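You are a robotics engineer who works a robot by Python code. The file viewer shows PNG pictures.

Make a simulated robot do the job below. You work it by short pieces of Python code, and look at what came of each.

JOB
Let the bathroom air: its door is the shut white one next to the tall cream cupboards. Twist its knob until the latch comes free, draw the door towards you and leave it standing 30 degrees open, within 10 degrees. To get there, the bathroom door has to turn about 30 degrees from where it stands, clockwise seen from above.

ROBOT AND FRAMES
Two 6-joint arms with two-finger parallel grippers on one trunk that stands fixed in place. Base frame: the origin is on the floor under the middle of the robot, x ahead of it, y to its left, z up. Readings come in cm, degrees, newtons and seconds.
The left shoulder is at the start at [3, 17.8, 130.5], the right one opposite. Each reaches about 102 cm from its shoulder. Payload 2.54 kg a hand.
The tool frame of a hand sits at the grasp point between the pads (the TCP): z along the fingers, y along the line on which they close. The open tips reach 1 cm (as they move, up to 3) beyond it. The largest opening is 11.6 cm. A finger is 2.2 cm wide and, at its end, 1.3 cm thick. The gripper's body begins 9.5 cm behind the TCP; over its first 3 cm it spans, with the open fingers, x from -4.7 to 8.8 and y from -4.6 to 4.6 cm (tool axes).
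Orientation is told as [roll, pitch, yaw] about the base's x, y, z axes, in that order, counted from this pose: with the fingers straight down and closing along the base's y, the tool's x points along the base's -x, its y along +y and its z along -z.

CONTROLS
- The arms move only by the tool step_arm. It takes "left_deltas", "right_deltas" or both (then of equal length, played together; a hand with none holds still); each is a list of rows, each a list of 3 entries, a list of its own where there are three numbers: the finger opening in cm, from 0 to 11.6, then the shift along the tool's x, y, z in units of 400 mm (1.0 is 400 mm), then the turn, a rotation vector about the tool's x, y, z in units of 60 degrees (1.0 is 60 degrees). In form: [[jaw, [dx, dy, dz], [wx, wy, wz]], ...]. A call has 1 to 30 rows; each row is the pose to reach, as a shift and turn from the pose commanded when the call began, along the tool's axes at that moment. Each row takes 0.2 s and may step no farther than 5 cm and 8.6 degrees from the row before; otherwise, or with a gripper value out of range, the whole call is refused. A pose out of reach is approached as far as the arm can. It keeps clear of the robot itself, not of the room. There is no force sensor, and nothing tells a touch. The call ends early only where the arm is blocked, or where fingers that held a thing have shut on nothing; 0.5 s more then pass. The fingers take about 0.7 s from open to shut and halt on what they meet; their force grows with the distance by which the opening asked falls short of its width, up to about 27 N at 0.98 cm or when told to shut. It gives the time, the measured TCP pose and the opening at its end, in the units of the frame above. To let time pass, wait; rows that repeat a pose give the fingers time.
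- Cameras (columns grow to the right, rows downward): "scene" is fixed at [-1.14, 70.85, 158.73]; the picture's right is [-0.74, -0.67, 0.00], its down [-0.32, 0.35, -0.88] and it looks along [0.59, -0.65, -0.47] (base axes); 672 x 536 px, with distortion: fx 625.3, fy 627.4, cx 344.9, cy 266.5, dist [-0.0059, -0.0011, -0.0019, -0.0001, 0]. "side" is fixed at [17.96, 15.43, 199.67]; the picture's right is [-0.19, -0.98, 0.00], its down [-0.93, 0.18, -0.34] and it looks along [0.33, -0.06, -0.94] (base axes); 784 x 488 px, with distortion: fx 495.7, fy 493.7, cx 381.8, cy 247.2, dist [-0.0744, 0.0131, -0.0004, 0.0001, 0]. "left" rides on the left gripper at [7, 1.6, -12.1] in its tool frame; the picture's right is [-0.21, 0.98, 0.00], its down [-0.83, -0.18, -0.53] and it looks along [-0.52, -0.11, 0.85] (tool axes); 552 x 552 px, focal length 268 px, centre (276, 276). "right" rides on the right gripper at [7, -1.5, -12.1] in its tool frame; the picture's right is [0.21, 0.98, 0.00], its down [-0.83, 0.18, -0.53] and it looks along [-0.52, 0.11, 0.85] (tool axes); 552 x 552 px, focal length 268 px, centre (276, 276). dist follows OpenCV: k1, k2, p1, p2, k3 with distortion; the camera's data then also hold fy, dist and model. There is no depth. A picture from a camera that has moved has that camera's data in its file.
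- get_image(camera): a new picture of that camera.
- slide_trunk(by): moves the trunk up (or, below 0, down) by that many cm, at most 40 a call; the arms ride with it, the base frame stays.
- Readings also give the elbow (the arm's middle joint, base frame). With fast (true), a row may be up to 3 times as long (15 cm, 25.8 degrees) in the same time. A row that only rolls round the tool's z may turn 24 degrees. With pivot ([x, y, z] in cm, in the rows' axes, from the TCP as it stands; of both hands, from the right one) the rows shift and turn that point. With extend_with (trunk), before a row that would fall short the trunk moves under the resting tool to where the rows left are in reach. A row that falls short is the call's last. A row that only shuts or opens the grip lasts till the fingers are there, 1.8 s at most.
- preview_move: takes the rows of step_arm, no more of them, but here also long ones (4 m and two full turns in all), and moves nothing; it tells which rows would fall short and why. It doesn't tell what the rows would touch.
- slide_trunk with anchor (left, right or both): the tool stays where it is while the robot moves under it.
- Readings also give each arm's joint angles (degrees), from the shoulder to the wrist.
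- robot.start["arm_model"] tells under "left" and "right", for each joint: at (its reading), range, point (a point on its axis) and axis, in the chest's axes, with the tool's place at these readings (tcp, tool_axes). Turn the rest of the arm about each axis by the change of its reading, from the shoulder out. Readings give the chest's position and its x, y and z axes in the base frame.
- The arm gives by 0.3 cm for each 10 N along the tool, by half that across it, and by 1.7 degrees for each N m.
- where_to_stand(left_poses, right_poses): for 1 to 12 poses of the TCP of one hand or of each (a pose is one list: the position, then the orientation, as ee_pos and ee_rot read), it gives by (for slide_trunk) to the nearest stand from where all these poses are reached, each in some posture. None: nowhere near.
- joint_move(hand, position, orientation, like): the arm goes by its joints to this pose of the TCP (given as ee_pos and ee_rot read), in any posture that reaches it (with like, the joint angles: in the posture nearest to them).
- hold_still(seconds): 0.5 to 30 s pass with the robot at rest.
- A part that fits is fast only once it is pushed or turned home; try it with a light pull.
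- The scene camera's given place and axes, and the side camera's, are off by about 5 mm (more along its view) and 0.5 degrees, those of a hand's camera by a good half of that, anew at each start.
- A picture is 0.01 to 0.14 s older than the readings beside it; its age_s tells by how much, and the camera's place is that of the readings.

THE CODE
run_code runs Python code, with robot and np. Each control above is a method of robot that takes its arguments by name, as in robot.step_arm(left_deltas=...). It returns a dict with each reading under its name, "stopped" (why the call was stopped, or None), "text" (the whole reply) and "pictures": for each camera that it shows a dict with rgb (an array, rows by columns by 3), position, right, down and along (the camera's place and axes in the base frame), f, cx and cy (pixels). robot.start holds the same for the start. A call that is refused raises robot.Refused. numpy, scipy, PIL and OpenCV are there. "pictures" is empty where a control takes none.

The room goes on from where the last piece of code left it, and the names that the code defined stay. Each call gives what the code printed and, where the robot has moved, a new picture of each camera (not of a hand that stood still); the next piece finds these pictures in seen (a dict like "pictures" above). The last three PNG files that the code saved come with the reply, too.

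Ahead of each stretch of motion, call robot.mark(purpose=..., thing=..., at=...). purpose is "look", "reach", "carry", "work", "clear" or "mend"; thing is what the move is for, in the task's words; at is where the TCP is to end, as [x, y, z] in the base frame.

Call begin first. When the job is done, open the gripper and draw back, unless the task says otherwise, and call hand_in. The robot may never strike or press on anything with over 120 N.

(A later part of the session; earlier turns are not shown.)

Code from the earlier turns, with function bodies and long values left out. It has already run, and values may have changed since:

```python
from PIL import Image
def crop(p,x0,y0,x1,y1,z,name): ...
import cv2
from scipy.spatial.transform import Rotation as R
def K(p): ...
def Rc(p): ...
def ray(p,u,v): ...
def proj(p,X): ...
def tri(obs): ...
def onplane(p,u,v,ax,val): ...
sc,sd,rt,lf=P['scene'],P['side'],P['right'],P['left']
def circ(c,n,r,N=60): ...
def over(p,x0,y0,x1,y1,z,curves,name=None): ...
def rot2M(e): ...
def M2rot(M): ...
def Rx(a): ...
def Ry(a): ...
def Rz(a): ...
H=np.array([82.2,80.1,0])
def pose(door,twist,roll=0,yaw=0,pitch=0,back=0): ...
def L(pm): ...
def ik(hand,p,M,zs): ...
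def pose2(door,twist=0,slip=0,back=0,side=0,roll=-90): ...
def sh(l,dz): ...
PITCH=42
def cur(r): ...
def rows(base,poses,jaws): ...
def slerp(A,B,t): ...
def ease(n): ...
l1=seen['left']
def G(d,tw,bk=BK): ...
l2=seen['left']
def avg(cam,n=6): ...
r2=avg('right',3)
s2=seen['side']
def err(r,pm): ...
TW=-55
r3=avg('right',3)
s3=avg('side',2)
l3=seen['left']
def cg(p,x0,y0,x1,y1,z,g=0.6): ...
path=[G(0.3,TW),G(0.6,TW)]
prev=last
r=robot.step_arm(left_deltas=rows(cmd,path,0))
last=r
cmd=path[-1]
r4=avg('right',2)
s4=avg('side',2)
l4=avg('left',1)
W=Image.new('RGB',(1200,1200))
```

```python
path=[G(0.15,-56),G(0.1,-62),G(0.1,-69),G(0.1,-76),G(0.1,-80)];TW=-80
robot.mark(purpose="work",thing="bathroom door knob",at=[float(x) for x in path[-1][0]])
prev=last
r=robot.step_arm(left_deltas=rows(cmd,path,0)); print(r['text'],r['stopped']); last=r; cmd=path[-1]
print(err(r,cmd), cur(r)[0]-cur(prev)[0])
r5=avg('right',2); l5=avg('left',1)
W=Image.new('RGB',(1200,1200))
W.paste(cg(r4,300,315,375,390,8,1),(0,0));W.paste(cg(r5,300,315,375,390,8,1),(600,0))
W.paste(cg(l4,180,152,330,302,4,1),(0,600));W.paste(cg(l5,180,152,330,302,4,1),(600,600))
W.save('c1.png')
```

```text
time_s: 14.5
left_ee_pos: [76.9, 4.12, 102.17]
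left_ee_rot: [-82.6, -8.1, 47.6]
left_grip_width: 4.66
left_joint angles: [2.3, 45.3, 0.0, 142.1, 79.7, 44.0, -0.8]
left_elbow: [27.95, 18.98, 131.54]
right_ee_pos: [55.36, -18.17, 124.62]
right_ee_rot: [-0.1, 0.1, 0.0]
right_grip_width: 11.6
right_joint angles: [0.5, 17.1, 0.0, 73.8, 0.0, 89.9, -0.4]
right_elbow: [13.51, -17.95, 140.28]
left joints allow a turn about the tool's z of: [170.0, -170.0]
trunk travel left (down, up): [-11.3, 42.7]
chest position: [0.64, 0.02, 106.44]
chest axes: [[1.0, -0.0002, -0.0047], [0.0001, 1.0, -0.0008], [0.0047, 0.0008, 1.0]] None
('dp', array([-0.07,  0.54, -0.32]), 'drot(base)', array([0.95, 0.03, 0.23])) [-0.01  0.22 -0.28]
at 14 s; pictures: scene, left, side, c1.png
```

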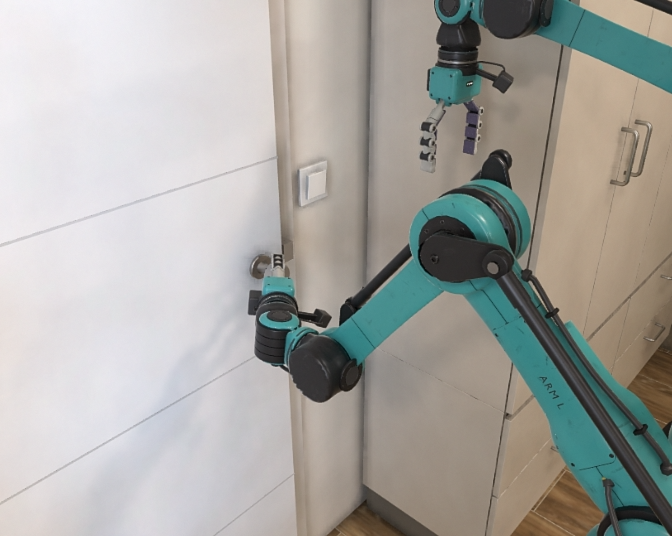

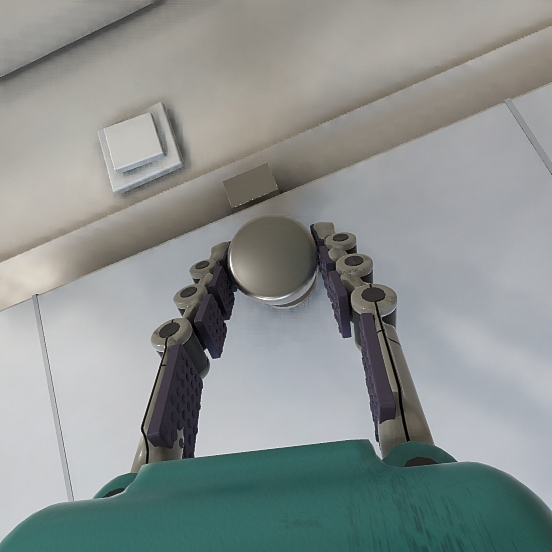

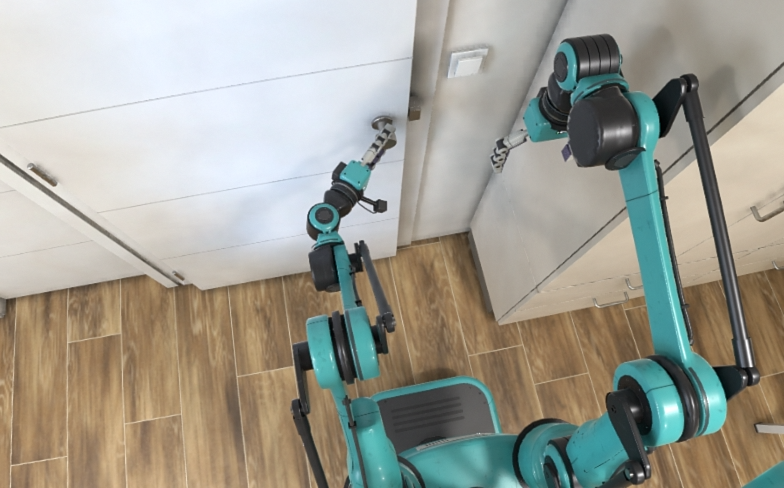

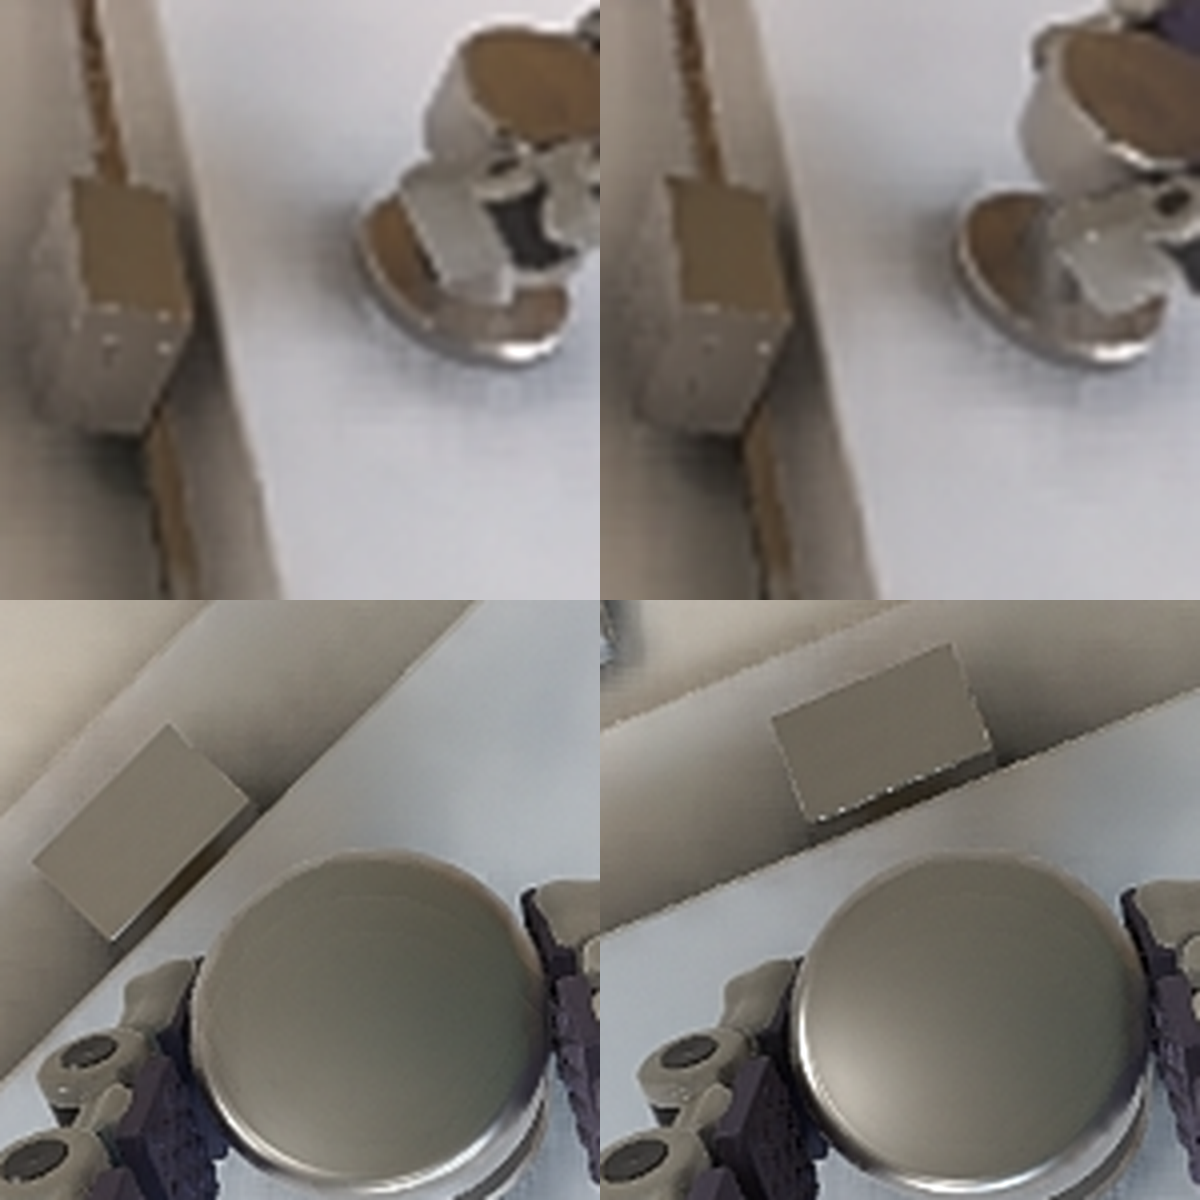

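```python
print(ik('left',*cmd,106.6)[0], ik('left',*cur(last),106.6)[0])
KN=np.array([77.55,3.30,102.17]); OFF=np.array([-0.446,-0.10,0.65])
def G(d,tw,bk=0):
    p,M=pose(d,tw,0,0,PITCH,bk); return p+Rz(-d)@Rx(tw)@OFF,M
print(G(0,0)[0],G(0,-55)[0],G(0.1,-80)[0])
path=[G(0.35,TW),G(0.65,TW)]
robot.mark(purpose="work",thing="bathroom door",at=[float(x) for x in path[-1][0]])
prev=last
r=robot.step_arm(left_deltas=rows(cmd,path,0)); print(r['text'],r['stopped']); last=r; cmd=path[-1]
print(err(r,cmd), cur(r)[0]-cur(prev)[0])
r6=avg('right',2); l6=avg('left',1)
W=Image.new('RGB',(1200,1200))
W.paste(cg(r5,300,315,375,390,8,1),(0,0));W.paste(cg(r6,300,315,375,390,8,1),(600,0))
W.paste(cg(l5,180,152,330,302,4,1),(0,600));W.paste(cg(l6,180,152,330,302,4,1),(600,600))
W.save('c1.png')
```

```text
[  1.94  46.48 141.67 -80.37  44.01   0.51] [  2.37  46.42 141.87 -79.46  44.21   0.57]
[ 77.1    3.2  102.82] [ 77.1    3.78 102.62] [ 76.97   3.93 102.38]
time_s: 15.4
left_ee_pos: [76.78, 4.1, 102.17]
left_ee_rot: [-83.1, -7.7, 47.7]
left_grip_width: 4.66
left_joint angles: [2.5, 45.3, 0.0, 142.5, 80.5, 44.2, -1.0]
left_elbow: [27.99, 18.83, 131.39]
right_ee_pos: [55.55, -18.3, 124.51]
right_ee_rot: [0.0, 0.2, 0.0]
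right_grip_width: 11.6
right_joint angles: [0.4, 16.9, 0.0, 73.8, 0.0, 89.8, -0.4]
right_elbow: [13.06, -17.96, 140.58]
left joints allow a turn about the tool's z of: [170.0, -170.0]
trunk travel left (down, up): [-11.3, 42.7]
chest position: [0.54, 0.14, 106.53]
chest axes: [[1.0, -0.0001, -0.0061], [0.0001, 1.0, -0.0001], [0.0061, 0.0001, 1.0]] None
('dp', array([ 0.54,  0.11, -0.21]), 'drot(base)', array([ 0.32, -0.07,  0.81])) [-0.12 -0.02  0.  ]
at 15 s; pictures: scene, side, c1.png
```

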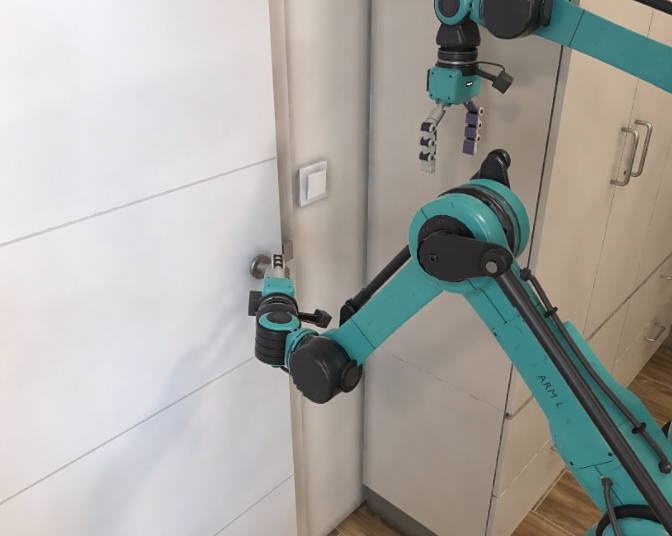

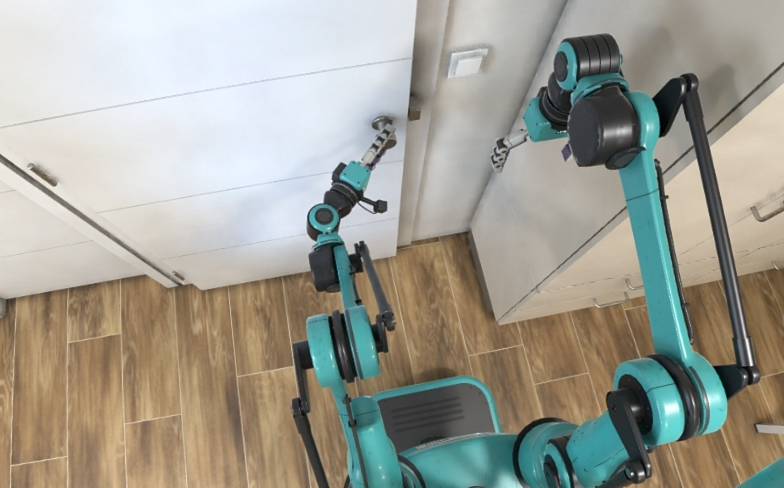

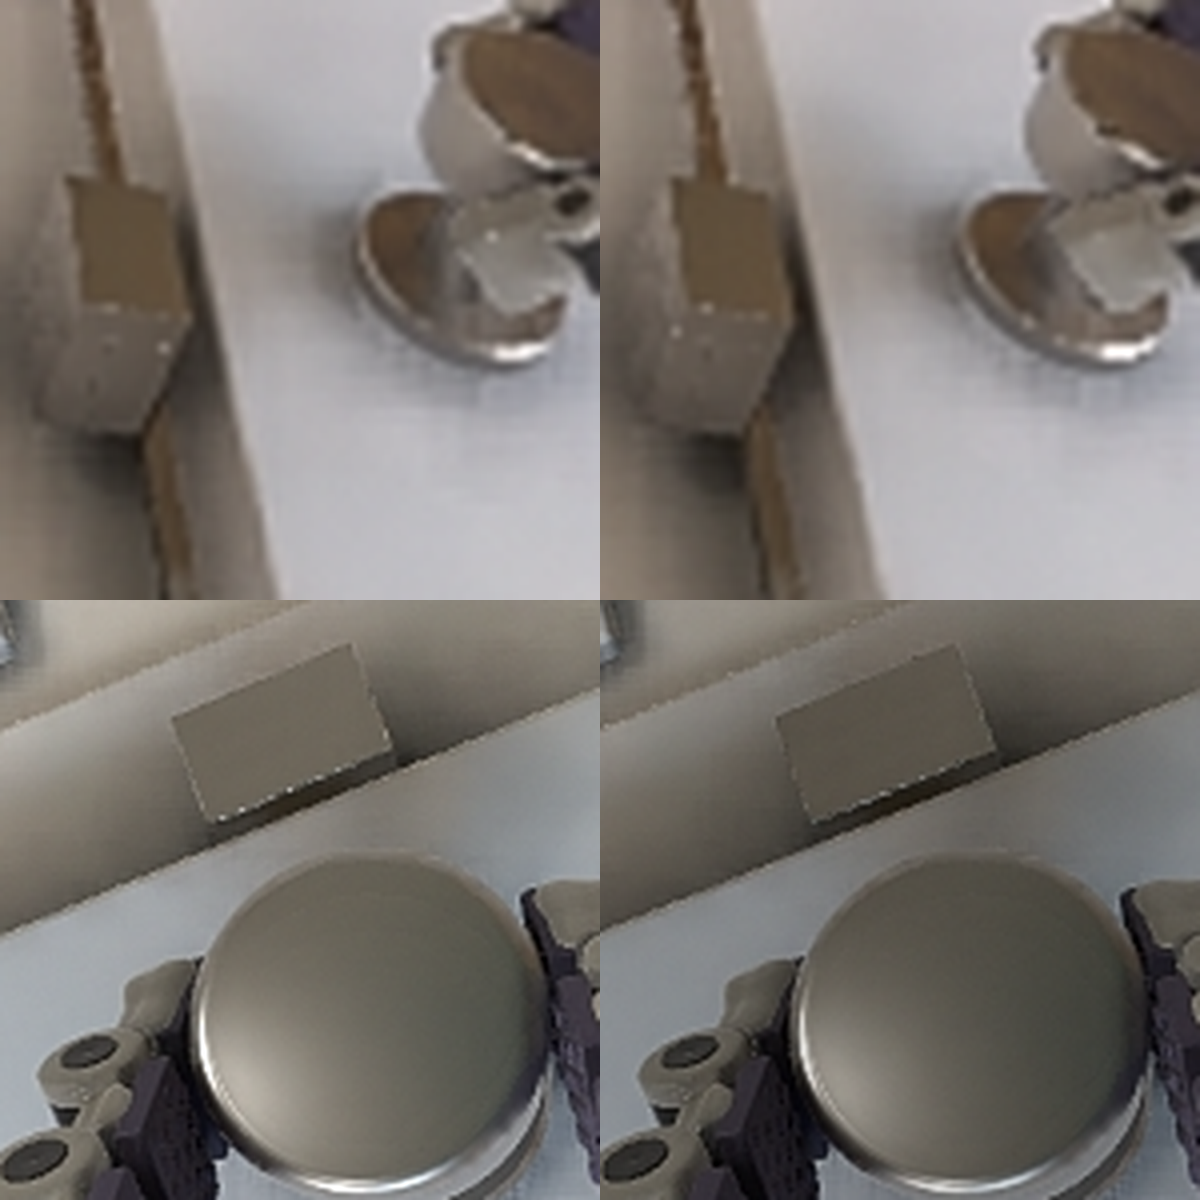

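```python
s6=avg('side',4); c6=avg('scene',4)
from scipy.ndimage import map_coordinates
def groove_x(p,z,ys,x0=83.0,span=1.5,ang=0):
    g=p['rgb'].astype(float).mean(2); xs=np.arange(-span,span,0.02); prof=[]
    for dx in xs:
        X=np.c_[np.full(len(ys),x0)+dx*(80.1-ys)/77,ys,np.full(len(ys),z)]
        q=proj(p,X); prof.append(map_coordinates(g,[q[:,1]-.5,q[:,0]-.5],order=1).mean())
    prof=np.array(prof); prof-=np.linspace(prof[:10].mean(),prof[-10:].mean(),len(xs)); w=np.clip(-prof-0.4*(-prof).max(),0,None)
    return (w*xs).sum()/w.sum()
ys=np.linspace(0,30,150)
for nm,p in [('start',sd),('grasp',s2),('55',s3),('pull1',s4),('pull2',s6)]: print(nm,round(groove_x(p,122.1,ys),3))
for nm,p in [('start',sc),('pull2',c6)]: print(nm,round(groove_x(p,122.1,ys,span=2.5),3))
# keeper corners
def uv(x0,y0,z,X,Y): return x0+X/z,y0+Y/z
a=tri([(l1,*uv(180,218,8,278,93)),(l3,*uv(180,172,8,492,232)),(l5,*uv(180,152,4,392,148)),(r2,*uv(300,335,15,318,68))]);print('keeper front-bottom-door side',a)
b=tri([(l1,*uv(180,218,8,318,393)),(l3,*uv(180,172,8,213,518)),(l5,*uv(180,152,4,213,223)),(r2,*uv(300,335,15,362,305))]);print('keeper front-top-door side',b)
ky=(a[0][1]+b[0][1])/2
for nm,p,u,v in [('hole front',l1,*uv(180,218,8,308,240)),('black front bottom',l1,*uv(180,218,8,320,192)),('black front top',l1,*uv(180,218,8,340,340)),('black top',l1,*uv(180,218,8,350,380)),('door edge',l1,*uv(180,218,8,347,270)),('door edge l3',l3,*uv(180,172,8,390,405)),('hole l3',l3,*uv(180,172,8,365,385)),('door edge l5',l5,*uv(180,152,4,310,202))]:
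    print(nm,onplane(p,u,v,1,ky))
KN0=KN.copy()
print('cmd',ik('left',*cmd,106.6)[0],'meas', ik('left',*cur(last),106.6)[0])
W=Image.new('RGB',(1500,1000))
for i,p in enumerate([sd,s2,s3,s4,s6]): W.paste(cg(p,400,98,425,123,20,0.8),((i%3)*500,(i//3)*500))
W.save('c1.png')
```

```text
start -0.138
grasp -0.142
55 -0.138
pull1 -0.323
pull2 -0.326
start -0.0
pull2 -0.194
keeper front-bottom-door side (array([ 82.77,  -3.37, 100.35]), [array([ 3.2, -0.8]), array([-1.5, -1.3]), array([-1. , -1.1]), array([-0.5, -0.1])])
keeper front-top-door side (array([ 82.78,  -3.37, 104.25]), [array([ 3. , -1.2]), array([-1.1, -1.7]), array([-1.6, -1.1]), array([-0.3,  0.3])])
hole front [ 82.17  -3.37 102.55]
black front bottom [ 82.87  -3.37 101.73]
black front top [ 82.91  -3.37 103.66]
black top [ 83.11  -3.37 104.14]
door edge [ 83.57  -3.37 102.58]
door edge l3 [ 84.13  -3.37 102.24]
hole l3 [ 83.43  -3.37 102.29]
door edge l5 [ 83.81  -3.37 102.25]
cmd [  2.55  46.07 142.5  -80.57  45.16   0.78] meas [  2.38  46.55 142.29 -80.16  44.17   0.67]
at 15 s; pictures: c1.png
```

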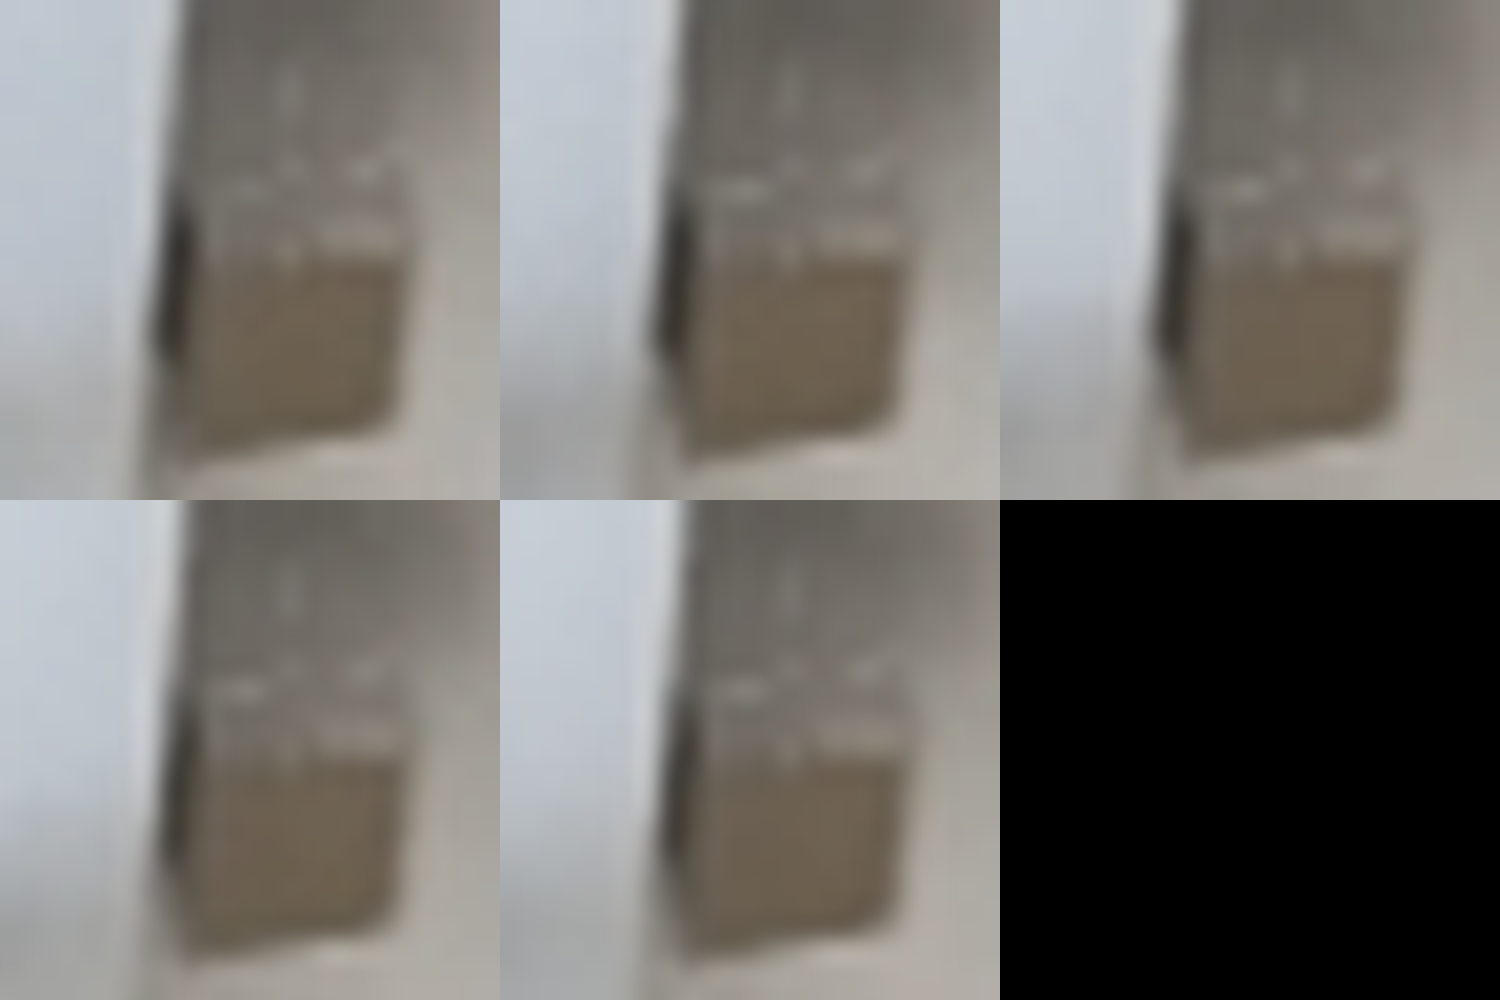

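```python
KN=np.array([77.55,3.33,102.05]); OFF=np.array([-0.446,-0.05,0.72])
print(G(0,0)[0],G(0,-55)[0],G(0.45,-80)[0])
path=[G(0.45,a) for a in(-83,-89,-95,-101,-105)];TW=-105
pv=robot.preview_move(left_deltas=rows(cmd,path+[G(0.45,-125),G(5,-125)],0))['text'];print(pv)
if pv.startswith('every'):
    robot.mark(purpose="work",thing="bathroom door knob",at=[float(x) for x in path[-1][0]])
    prev=last
    r=robot.step_arm(left_deltas=rows(cmd,path,0)); print(r['text'],r['stopped']); last=r; cmd=path[-1]
    print(err(r,cmd), cur(r)[0]-cur(prev)[0])
    print('cmd',ik('left',*cmd,106.6)[0],'meas', ik('left',*cur(last),106.6)[0])
    r7=avg('right',2); l7=avg('left',1); s7=avg('side',2); print('door',groove_x(s7,122.1,ys))
    W=Image.new('RGB',(1200,1200))
    W.paste(cg(r6,300,315,375,390,8,1),(0,0));W.paste(cg(r7,300,315,375,390,8,1),(600,0))
    W.paste(cg(l6,200,160,350,310,4,1),(0,600));W.paste(cg(l7,200,160,350,310,4,1),(600,600))
    W.save('c1.png')
```

```text
[ 77.1    3.28 102.77] [ 77.1    3.89 102.5 ] [ 76.51   4.07 102.22]
every row is in reach
time_s: 16.7
left_ee_pos: [76.53, 4.08, 101.9]
left_ee_rot: [-99.8, 10.3, 46.8]
left_grip_width: 4.7
left_joint angles: [2.4, 55.5, 0.0, 150.8, 103.8, 44.8, 0.5]
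left_elbow: [32.03, 19.43, 126.47]
right_ee_pos: [55.38, -18.25, 124.53]
right_ee_rot: [0.0, 0.1, 0.0]
right_grip_width: 11.6
right_joint angles: [0.5, 17.2, 0.0, 73.8, 0.0, 89.9, -0.4]
right_elbow: [13.36, -17.88, 140.51]
left joints allow a turn about the tool's z of: [170.0, -170.0]
trunk travel left (down, up): [-11.3, 42.7]
chest position: [0.35, -0.07, 106.4]
chest axes: [[1.0, 0.0, -0.0042], [0.0, 1.0, 0.0003], [0.0042, -0.0003, 1.0]] None
('dp', array([ 0.02, -0.  , -0.01]), 'drot(base)', array([ 0.82, -0.28,  0.17])) [-0.25 -0.02 -0.27]
cmd [   2.26   56.52  150.57 -104.27   44.62   -1.  ] meas [   2.26   56.34  150.45 -103.81   44.53   -0.51]
door -0.32031714187859256
at 17 s; pictures: scene, left, side, c1.png
```

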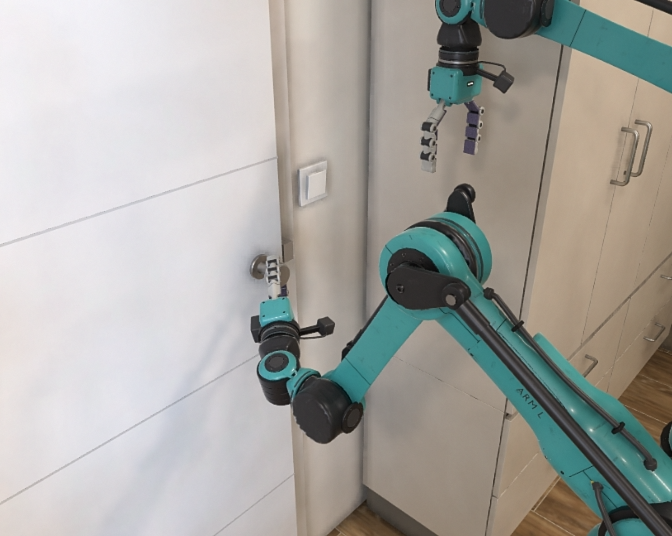

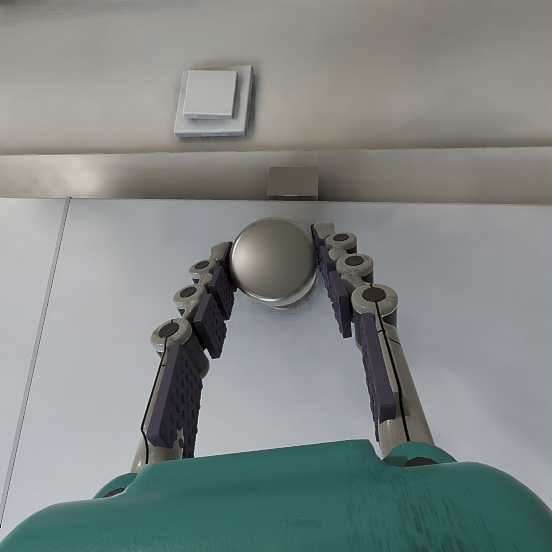

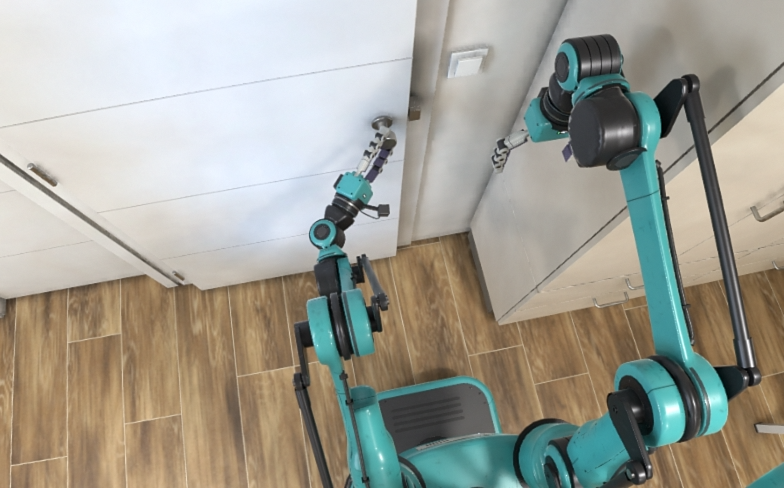

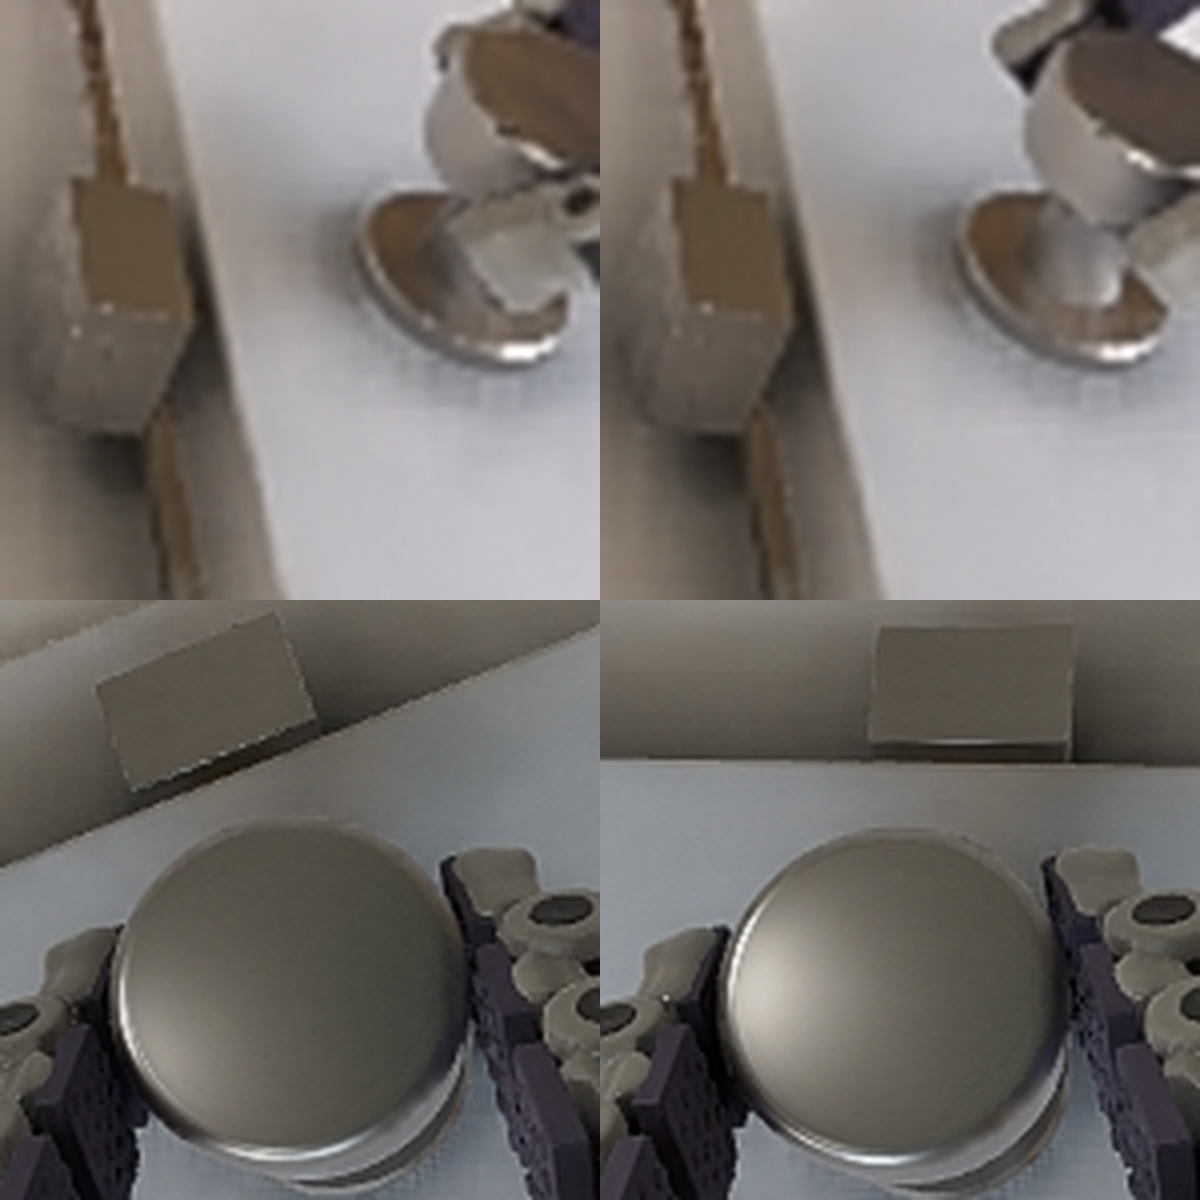

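```python
from scipy.ndimage import gaussian_filter
l7=avg('left',8)
W=Image.new('L',(1500,1000))
for i,p in enumerate([l2,l3,l4,l5,l6,l7]):
    g=p['rgb'].astype(float).mean(2); h=(gaussian_filter(g,0.6)-gaussian_filter(g,3))/gaussian_filter(g,3)
    a=np.clip(128+h*3000,0,255).astype(np.uint8)
    W.paste(Image.fromarray(a).crop((223,211,323,311)).resize((500,500),Image.BICUBIC),((i%3)*500,(i//3)*500))
W.save('c1.png')
W=Image.new('RGB',(1500,1000))
for i,p in enumerate([l1,l3,l4,l5,l6,l7]):
    # view of the keeper's gap, rectified on the plane of the door
    Y,Z=np.meshgrid(np.linspace(-0.5,-6.5,500),np.linspace(105.3,99.3,500))
    q=proj(p,np.c_[np.full(Y.size,82.7),Y.ravel(),Z.ravel()]).reshape(500,500,2).astype(np.float32)-.5
    a=cv2.remap(p['rgb'],q[...,0],q[...,1],cv2.INTER_CUBIC).astype(float); a=np.clip(a/a[250,330].mean()*170,0,255).astype(np.uint8)
    W.paste(Image.fromarray(a),((i%3)*500,(i//3)*500))
W.save('c2.png')
```

```text
at 17 s; pictures: c1.png, c2.png
```

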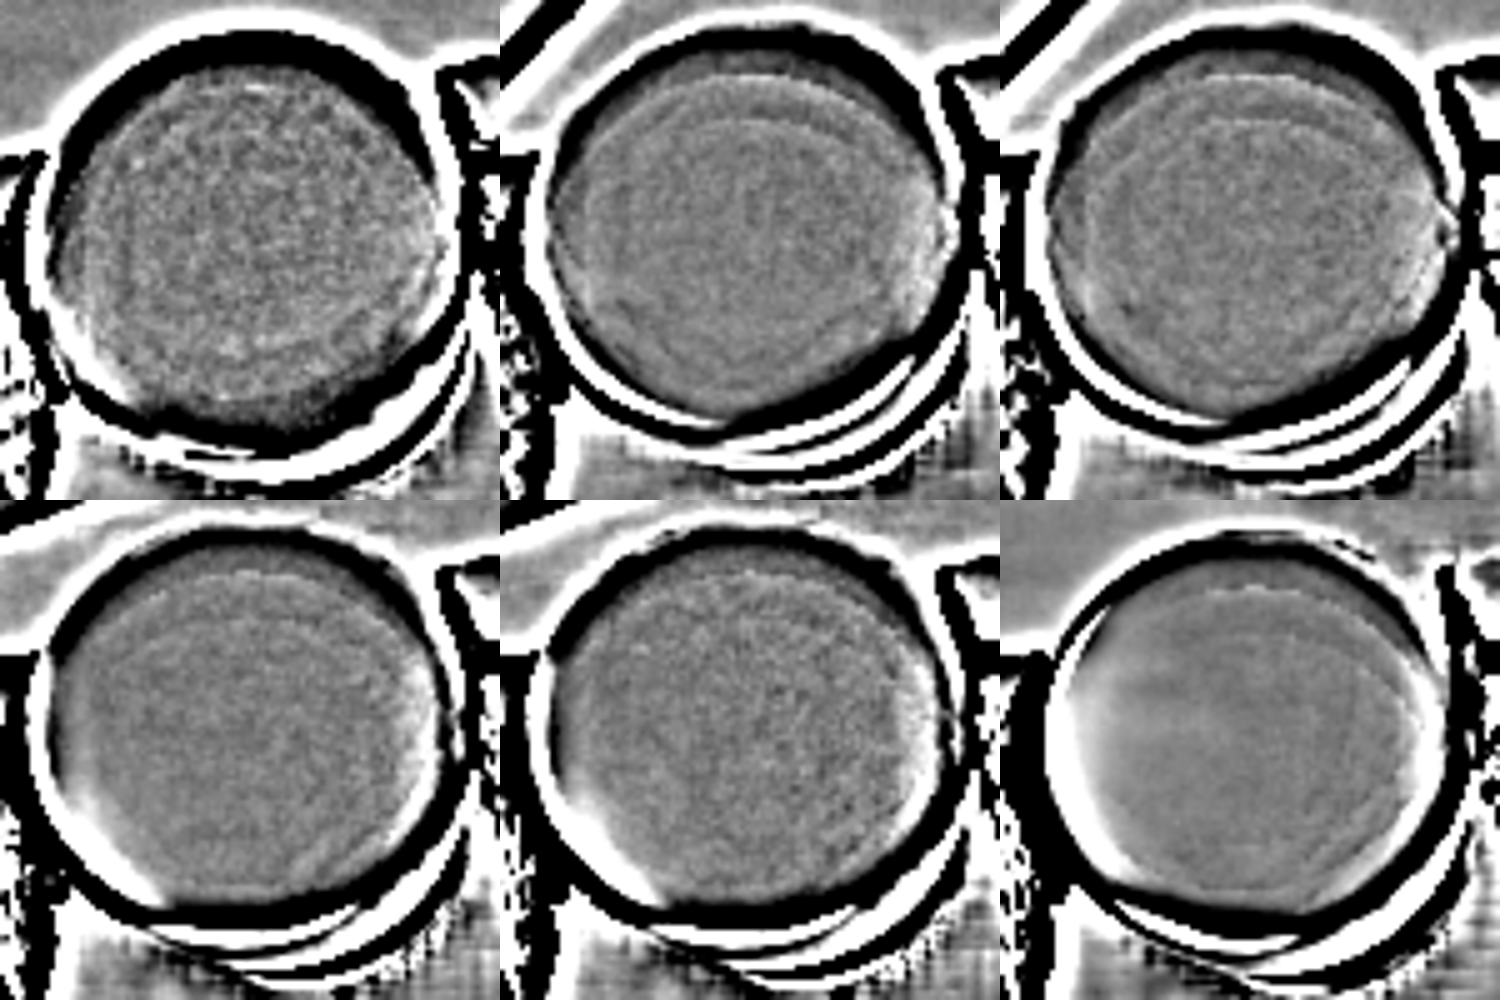

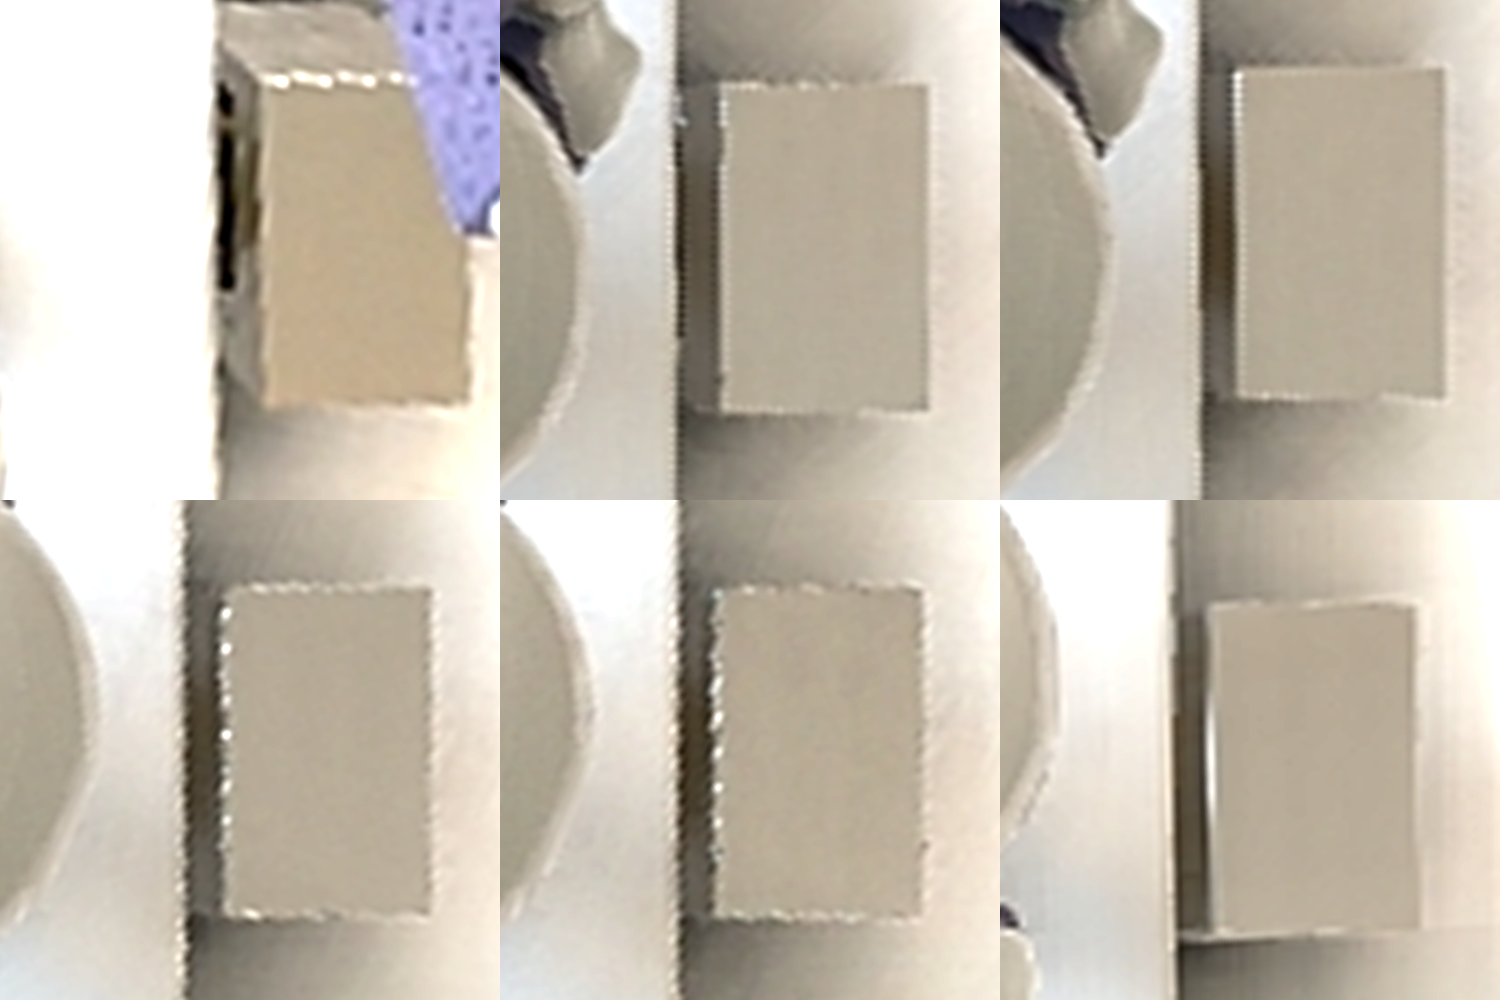

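```python
TW=-30
path=[G(0.38,-105+75*t) for t in ease(12)]
robot.mark(purpose="work",thing="bathroom door knob",at=[float(x) for x in path[-1][0]])
prev=last
r=robot.step_arm(left_deltas=rows(cmd,path,0)); print(r['text'],r['stopped']); last=r; cmd=path[-1]
print(err(r,cmd), cur(r)[0]-cur(prev)[0])
print('cmd',ik('left',*cmd,106.6)[0],'meas', ik('left',*cur(last),106.6)[0])
r8=avg('right',2); l8=avg('left',3); s8=avg('side',2); print('door',groove_x(s8,122.1,ys))
def gap(p):
    Y,Z=np.meshgrid(np.linspace(-0.5,-6.5,600),np.linspace(105.3,99.3,600))
    q=proj(p,np.c_[np.full(Y.size,82.7),Y.ravel(),Z.ravel()]).reshape(600,600,2).astype(np.float32)-.5
    a=cv2.remap(p['rgb'],q[...,0],q[...,1],cv2.INTER_CUBIC).astype(float); return Image.fromarray(np.clip(a/a[400,420].mean()*170,0,255).astype(np.uint8))
W=Image.new('RGB',(1200,1200))
W.paste(cg(r7,300,315,375,390,8,1),(0,0));W.paste(cg(r8,300,315,375,390,8,1),(600,0))
W.paste(gap(l4),(0,600));W.paste(gap(l8),(600,600))
W.save('c1.png')
```

```text
time_s: 19.6
left_ee_pos: [76.32, 3.69, 102.64]
left_ee_rot: [-41.9, -39.7, 29.4]
left_grip_width: 4.7
left_joint angles: [-5.8, 32.5, 0.0, 126.7, 25.4, 39.1, 7.3]
left_elbow: [21.8, 15.79, 136.49]
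right_ee_pos: [55.34, -18.27, 124.54]
right_ee_rot: [0.0, 0.1, 0.0]
right_grip_width: 11.6
right_joint angles: [0.4, 17.3, 0.0, 73.8, 0.0, 89.9, -0.4]
right_elbow: [13.44, -17.7, 140.26]
left joints allow a turn about the tool's z of: [180.0, -160.0]
trunk travel left (down, up): [-11.3, 42.7]
chest position: [0.37, -0.14, 106.42]
chest axes: [[1.0, 0.0, -0.0033], [0.0, 1.0, 0.0005], [0.0033, -0.0005, 1.0]] None
('dp', array([-0.28,  0.01, -0.06]), 'drot(base)', array([-0.92, -0.1 ,  0.02])) [-0.21 -0.39  0.74]
cmd [ -6.04  33.36 126.1  -24.14  39.42  -7.72] meas [ -5.84  33.15 126.75 -25.34  39.32  -7.34]
door -0.42584075360366297
at 20 s; pictures: scene, left, side, c1.png
```

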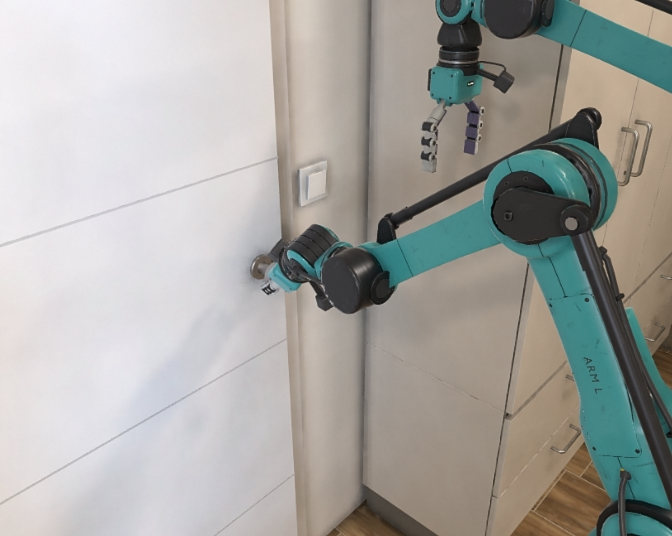

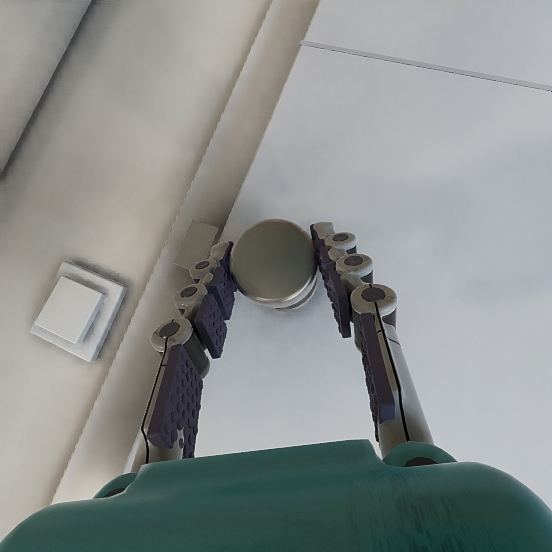

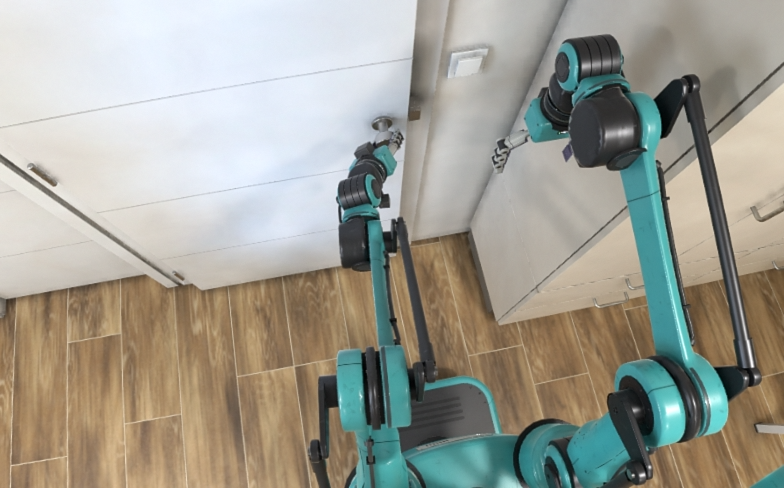

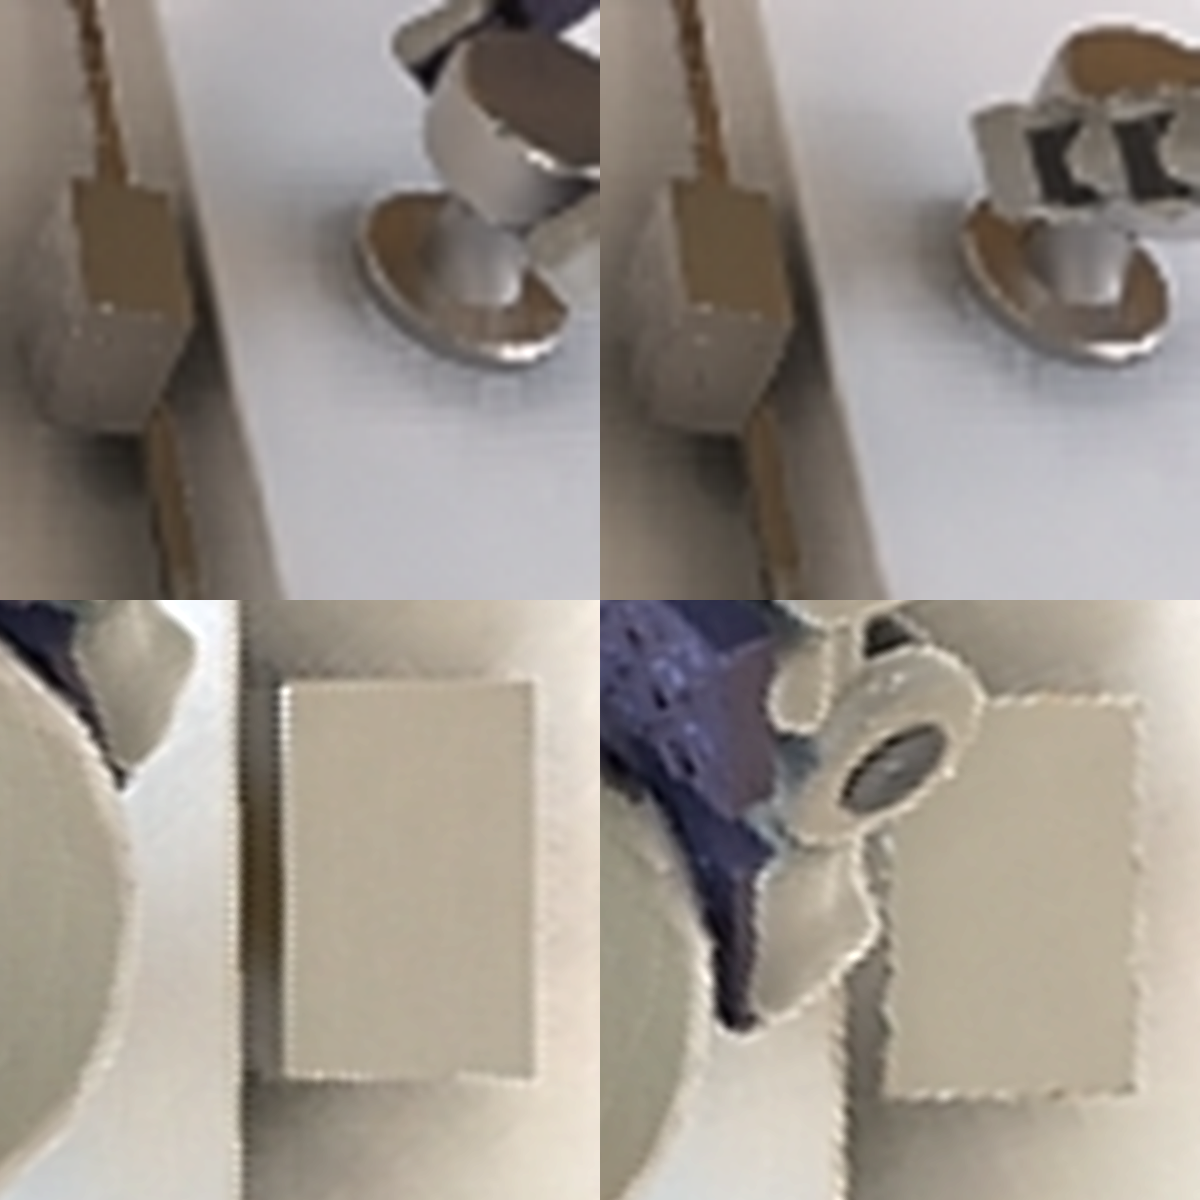

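```python
TW=-30.7
path=[G(d,TW) for d in (0.7,1.2,1.9,2.8,3.7,4.5,5.0)]
robot.mark(purpose="work",thing="bathroom door",at=[float(x) for x in path[-1][0]])
prev=last
r=robot.step_arm(left_deltas=rows(cmd,path,0)); print(r['text'],r['stopped']); last=r; cmd=path[-1]
print(err(r,cmd), cur(r)[0]-cur(prev)[0])
s9=avg('side',2); l9=avg('left',1); r9=avg('right',1)
def door_angle(p,z=122.1,lo=-1,hi=40,x0=82.86,ys=np.linspace(0,70,300),ret=False):
    g=p['rgb'].astype(float).mean(2); h=g-cv2.medianBlur(g.astype(np.uint8),7)
    A=np.arange(lo,hi,0.02);sc_=[]
    X=np.c_[np.full(len(ys),x0),ys,np.full(len(ys),z)]-H
    for a in A:
        q=proj(p,X@Rz(-a).T+H); v=map_coordinates(h,[q[:,1]-.5,q[:,0]-.5],order=1); sc_.append(np.clip(v,-25,5).mean())
    i=int(np.argmin(sc_)); return round(A[i],2),round(sc_[i],1)
print('start',door_angle(sd),'now',door_angle(s9))
W=Image.new('RGB',(1200,1200))
W.paste(cg(r8,290,290,390,390,6,1),(0,0));W.paste(cg(r9,290,290,390,390,6,1),(600,0))
W.paste(cg(l8,180,170,330,320,4,1),(0,600));W.paste(cg(l9,180,170,330,320,4,1),(600,600))
W.save('c1.png')
```

```text
time_s: 21.6
left_ee_pos: [70.28, 4.48, 102.46]
left_ee_rot: [-42.3, -39.6, 25.0]
left_grip_width: 4.7
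left_joint angles: [-3.9, 25.5, 0.0, 131.6, 32.4, 42.3, -1.7]
left_elbow: [18.07, 16.89, 138.5]
right_ee_pos: [55.26, -18.25, 124.65]
right_ee_rot: [0.0, 0.1, 0.0]
right_grip_width: 11.6
right_joint angles: [0.5, 17.4, 0.0, 73.9, 0.0, 89.9, -0.4]
right_elbow: [13.63, -17.89, 140.47]
left joints allow a turn about the tool's z of: [170.0, -170.0]
trunk travel left (down, up): [-11.3, 42.7]
chest position: [0.38, -0.09, 106.57]
chest axes: [[1.0, 0.0, -0.0027], [0.0, 1.0, 0.0003], [0.0027, -0.0003, 1.0]] None
('dp', array([-0.18,  0.09, -0.23]), 'drot(base)', array([-0.55, -0.12, -0.01])) [-6.04  0.79 -0.18]
start (np.float64(0.0), np.float64(-23.7)) now (np.float64(4.88), np.float64(-22.7))
at 22 s; pictures: scene, left, side, c1.png
```

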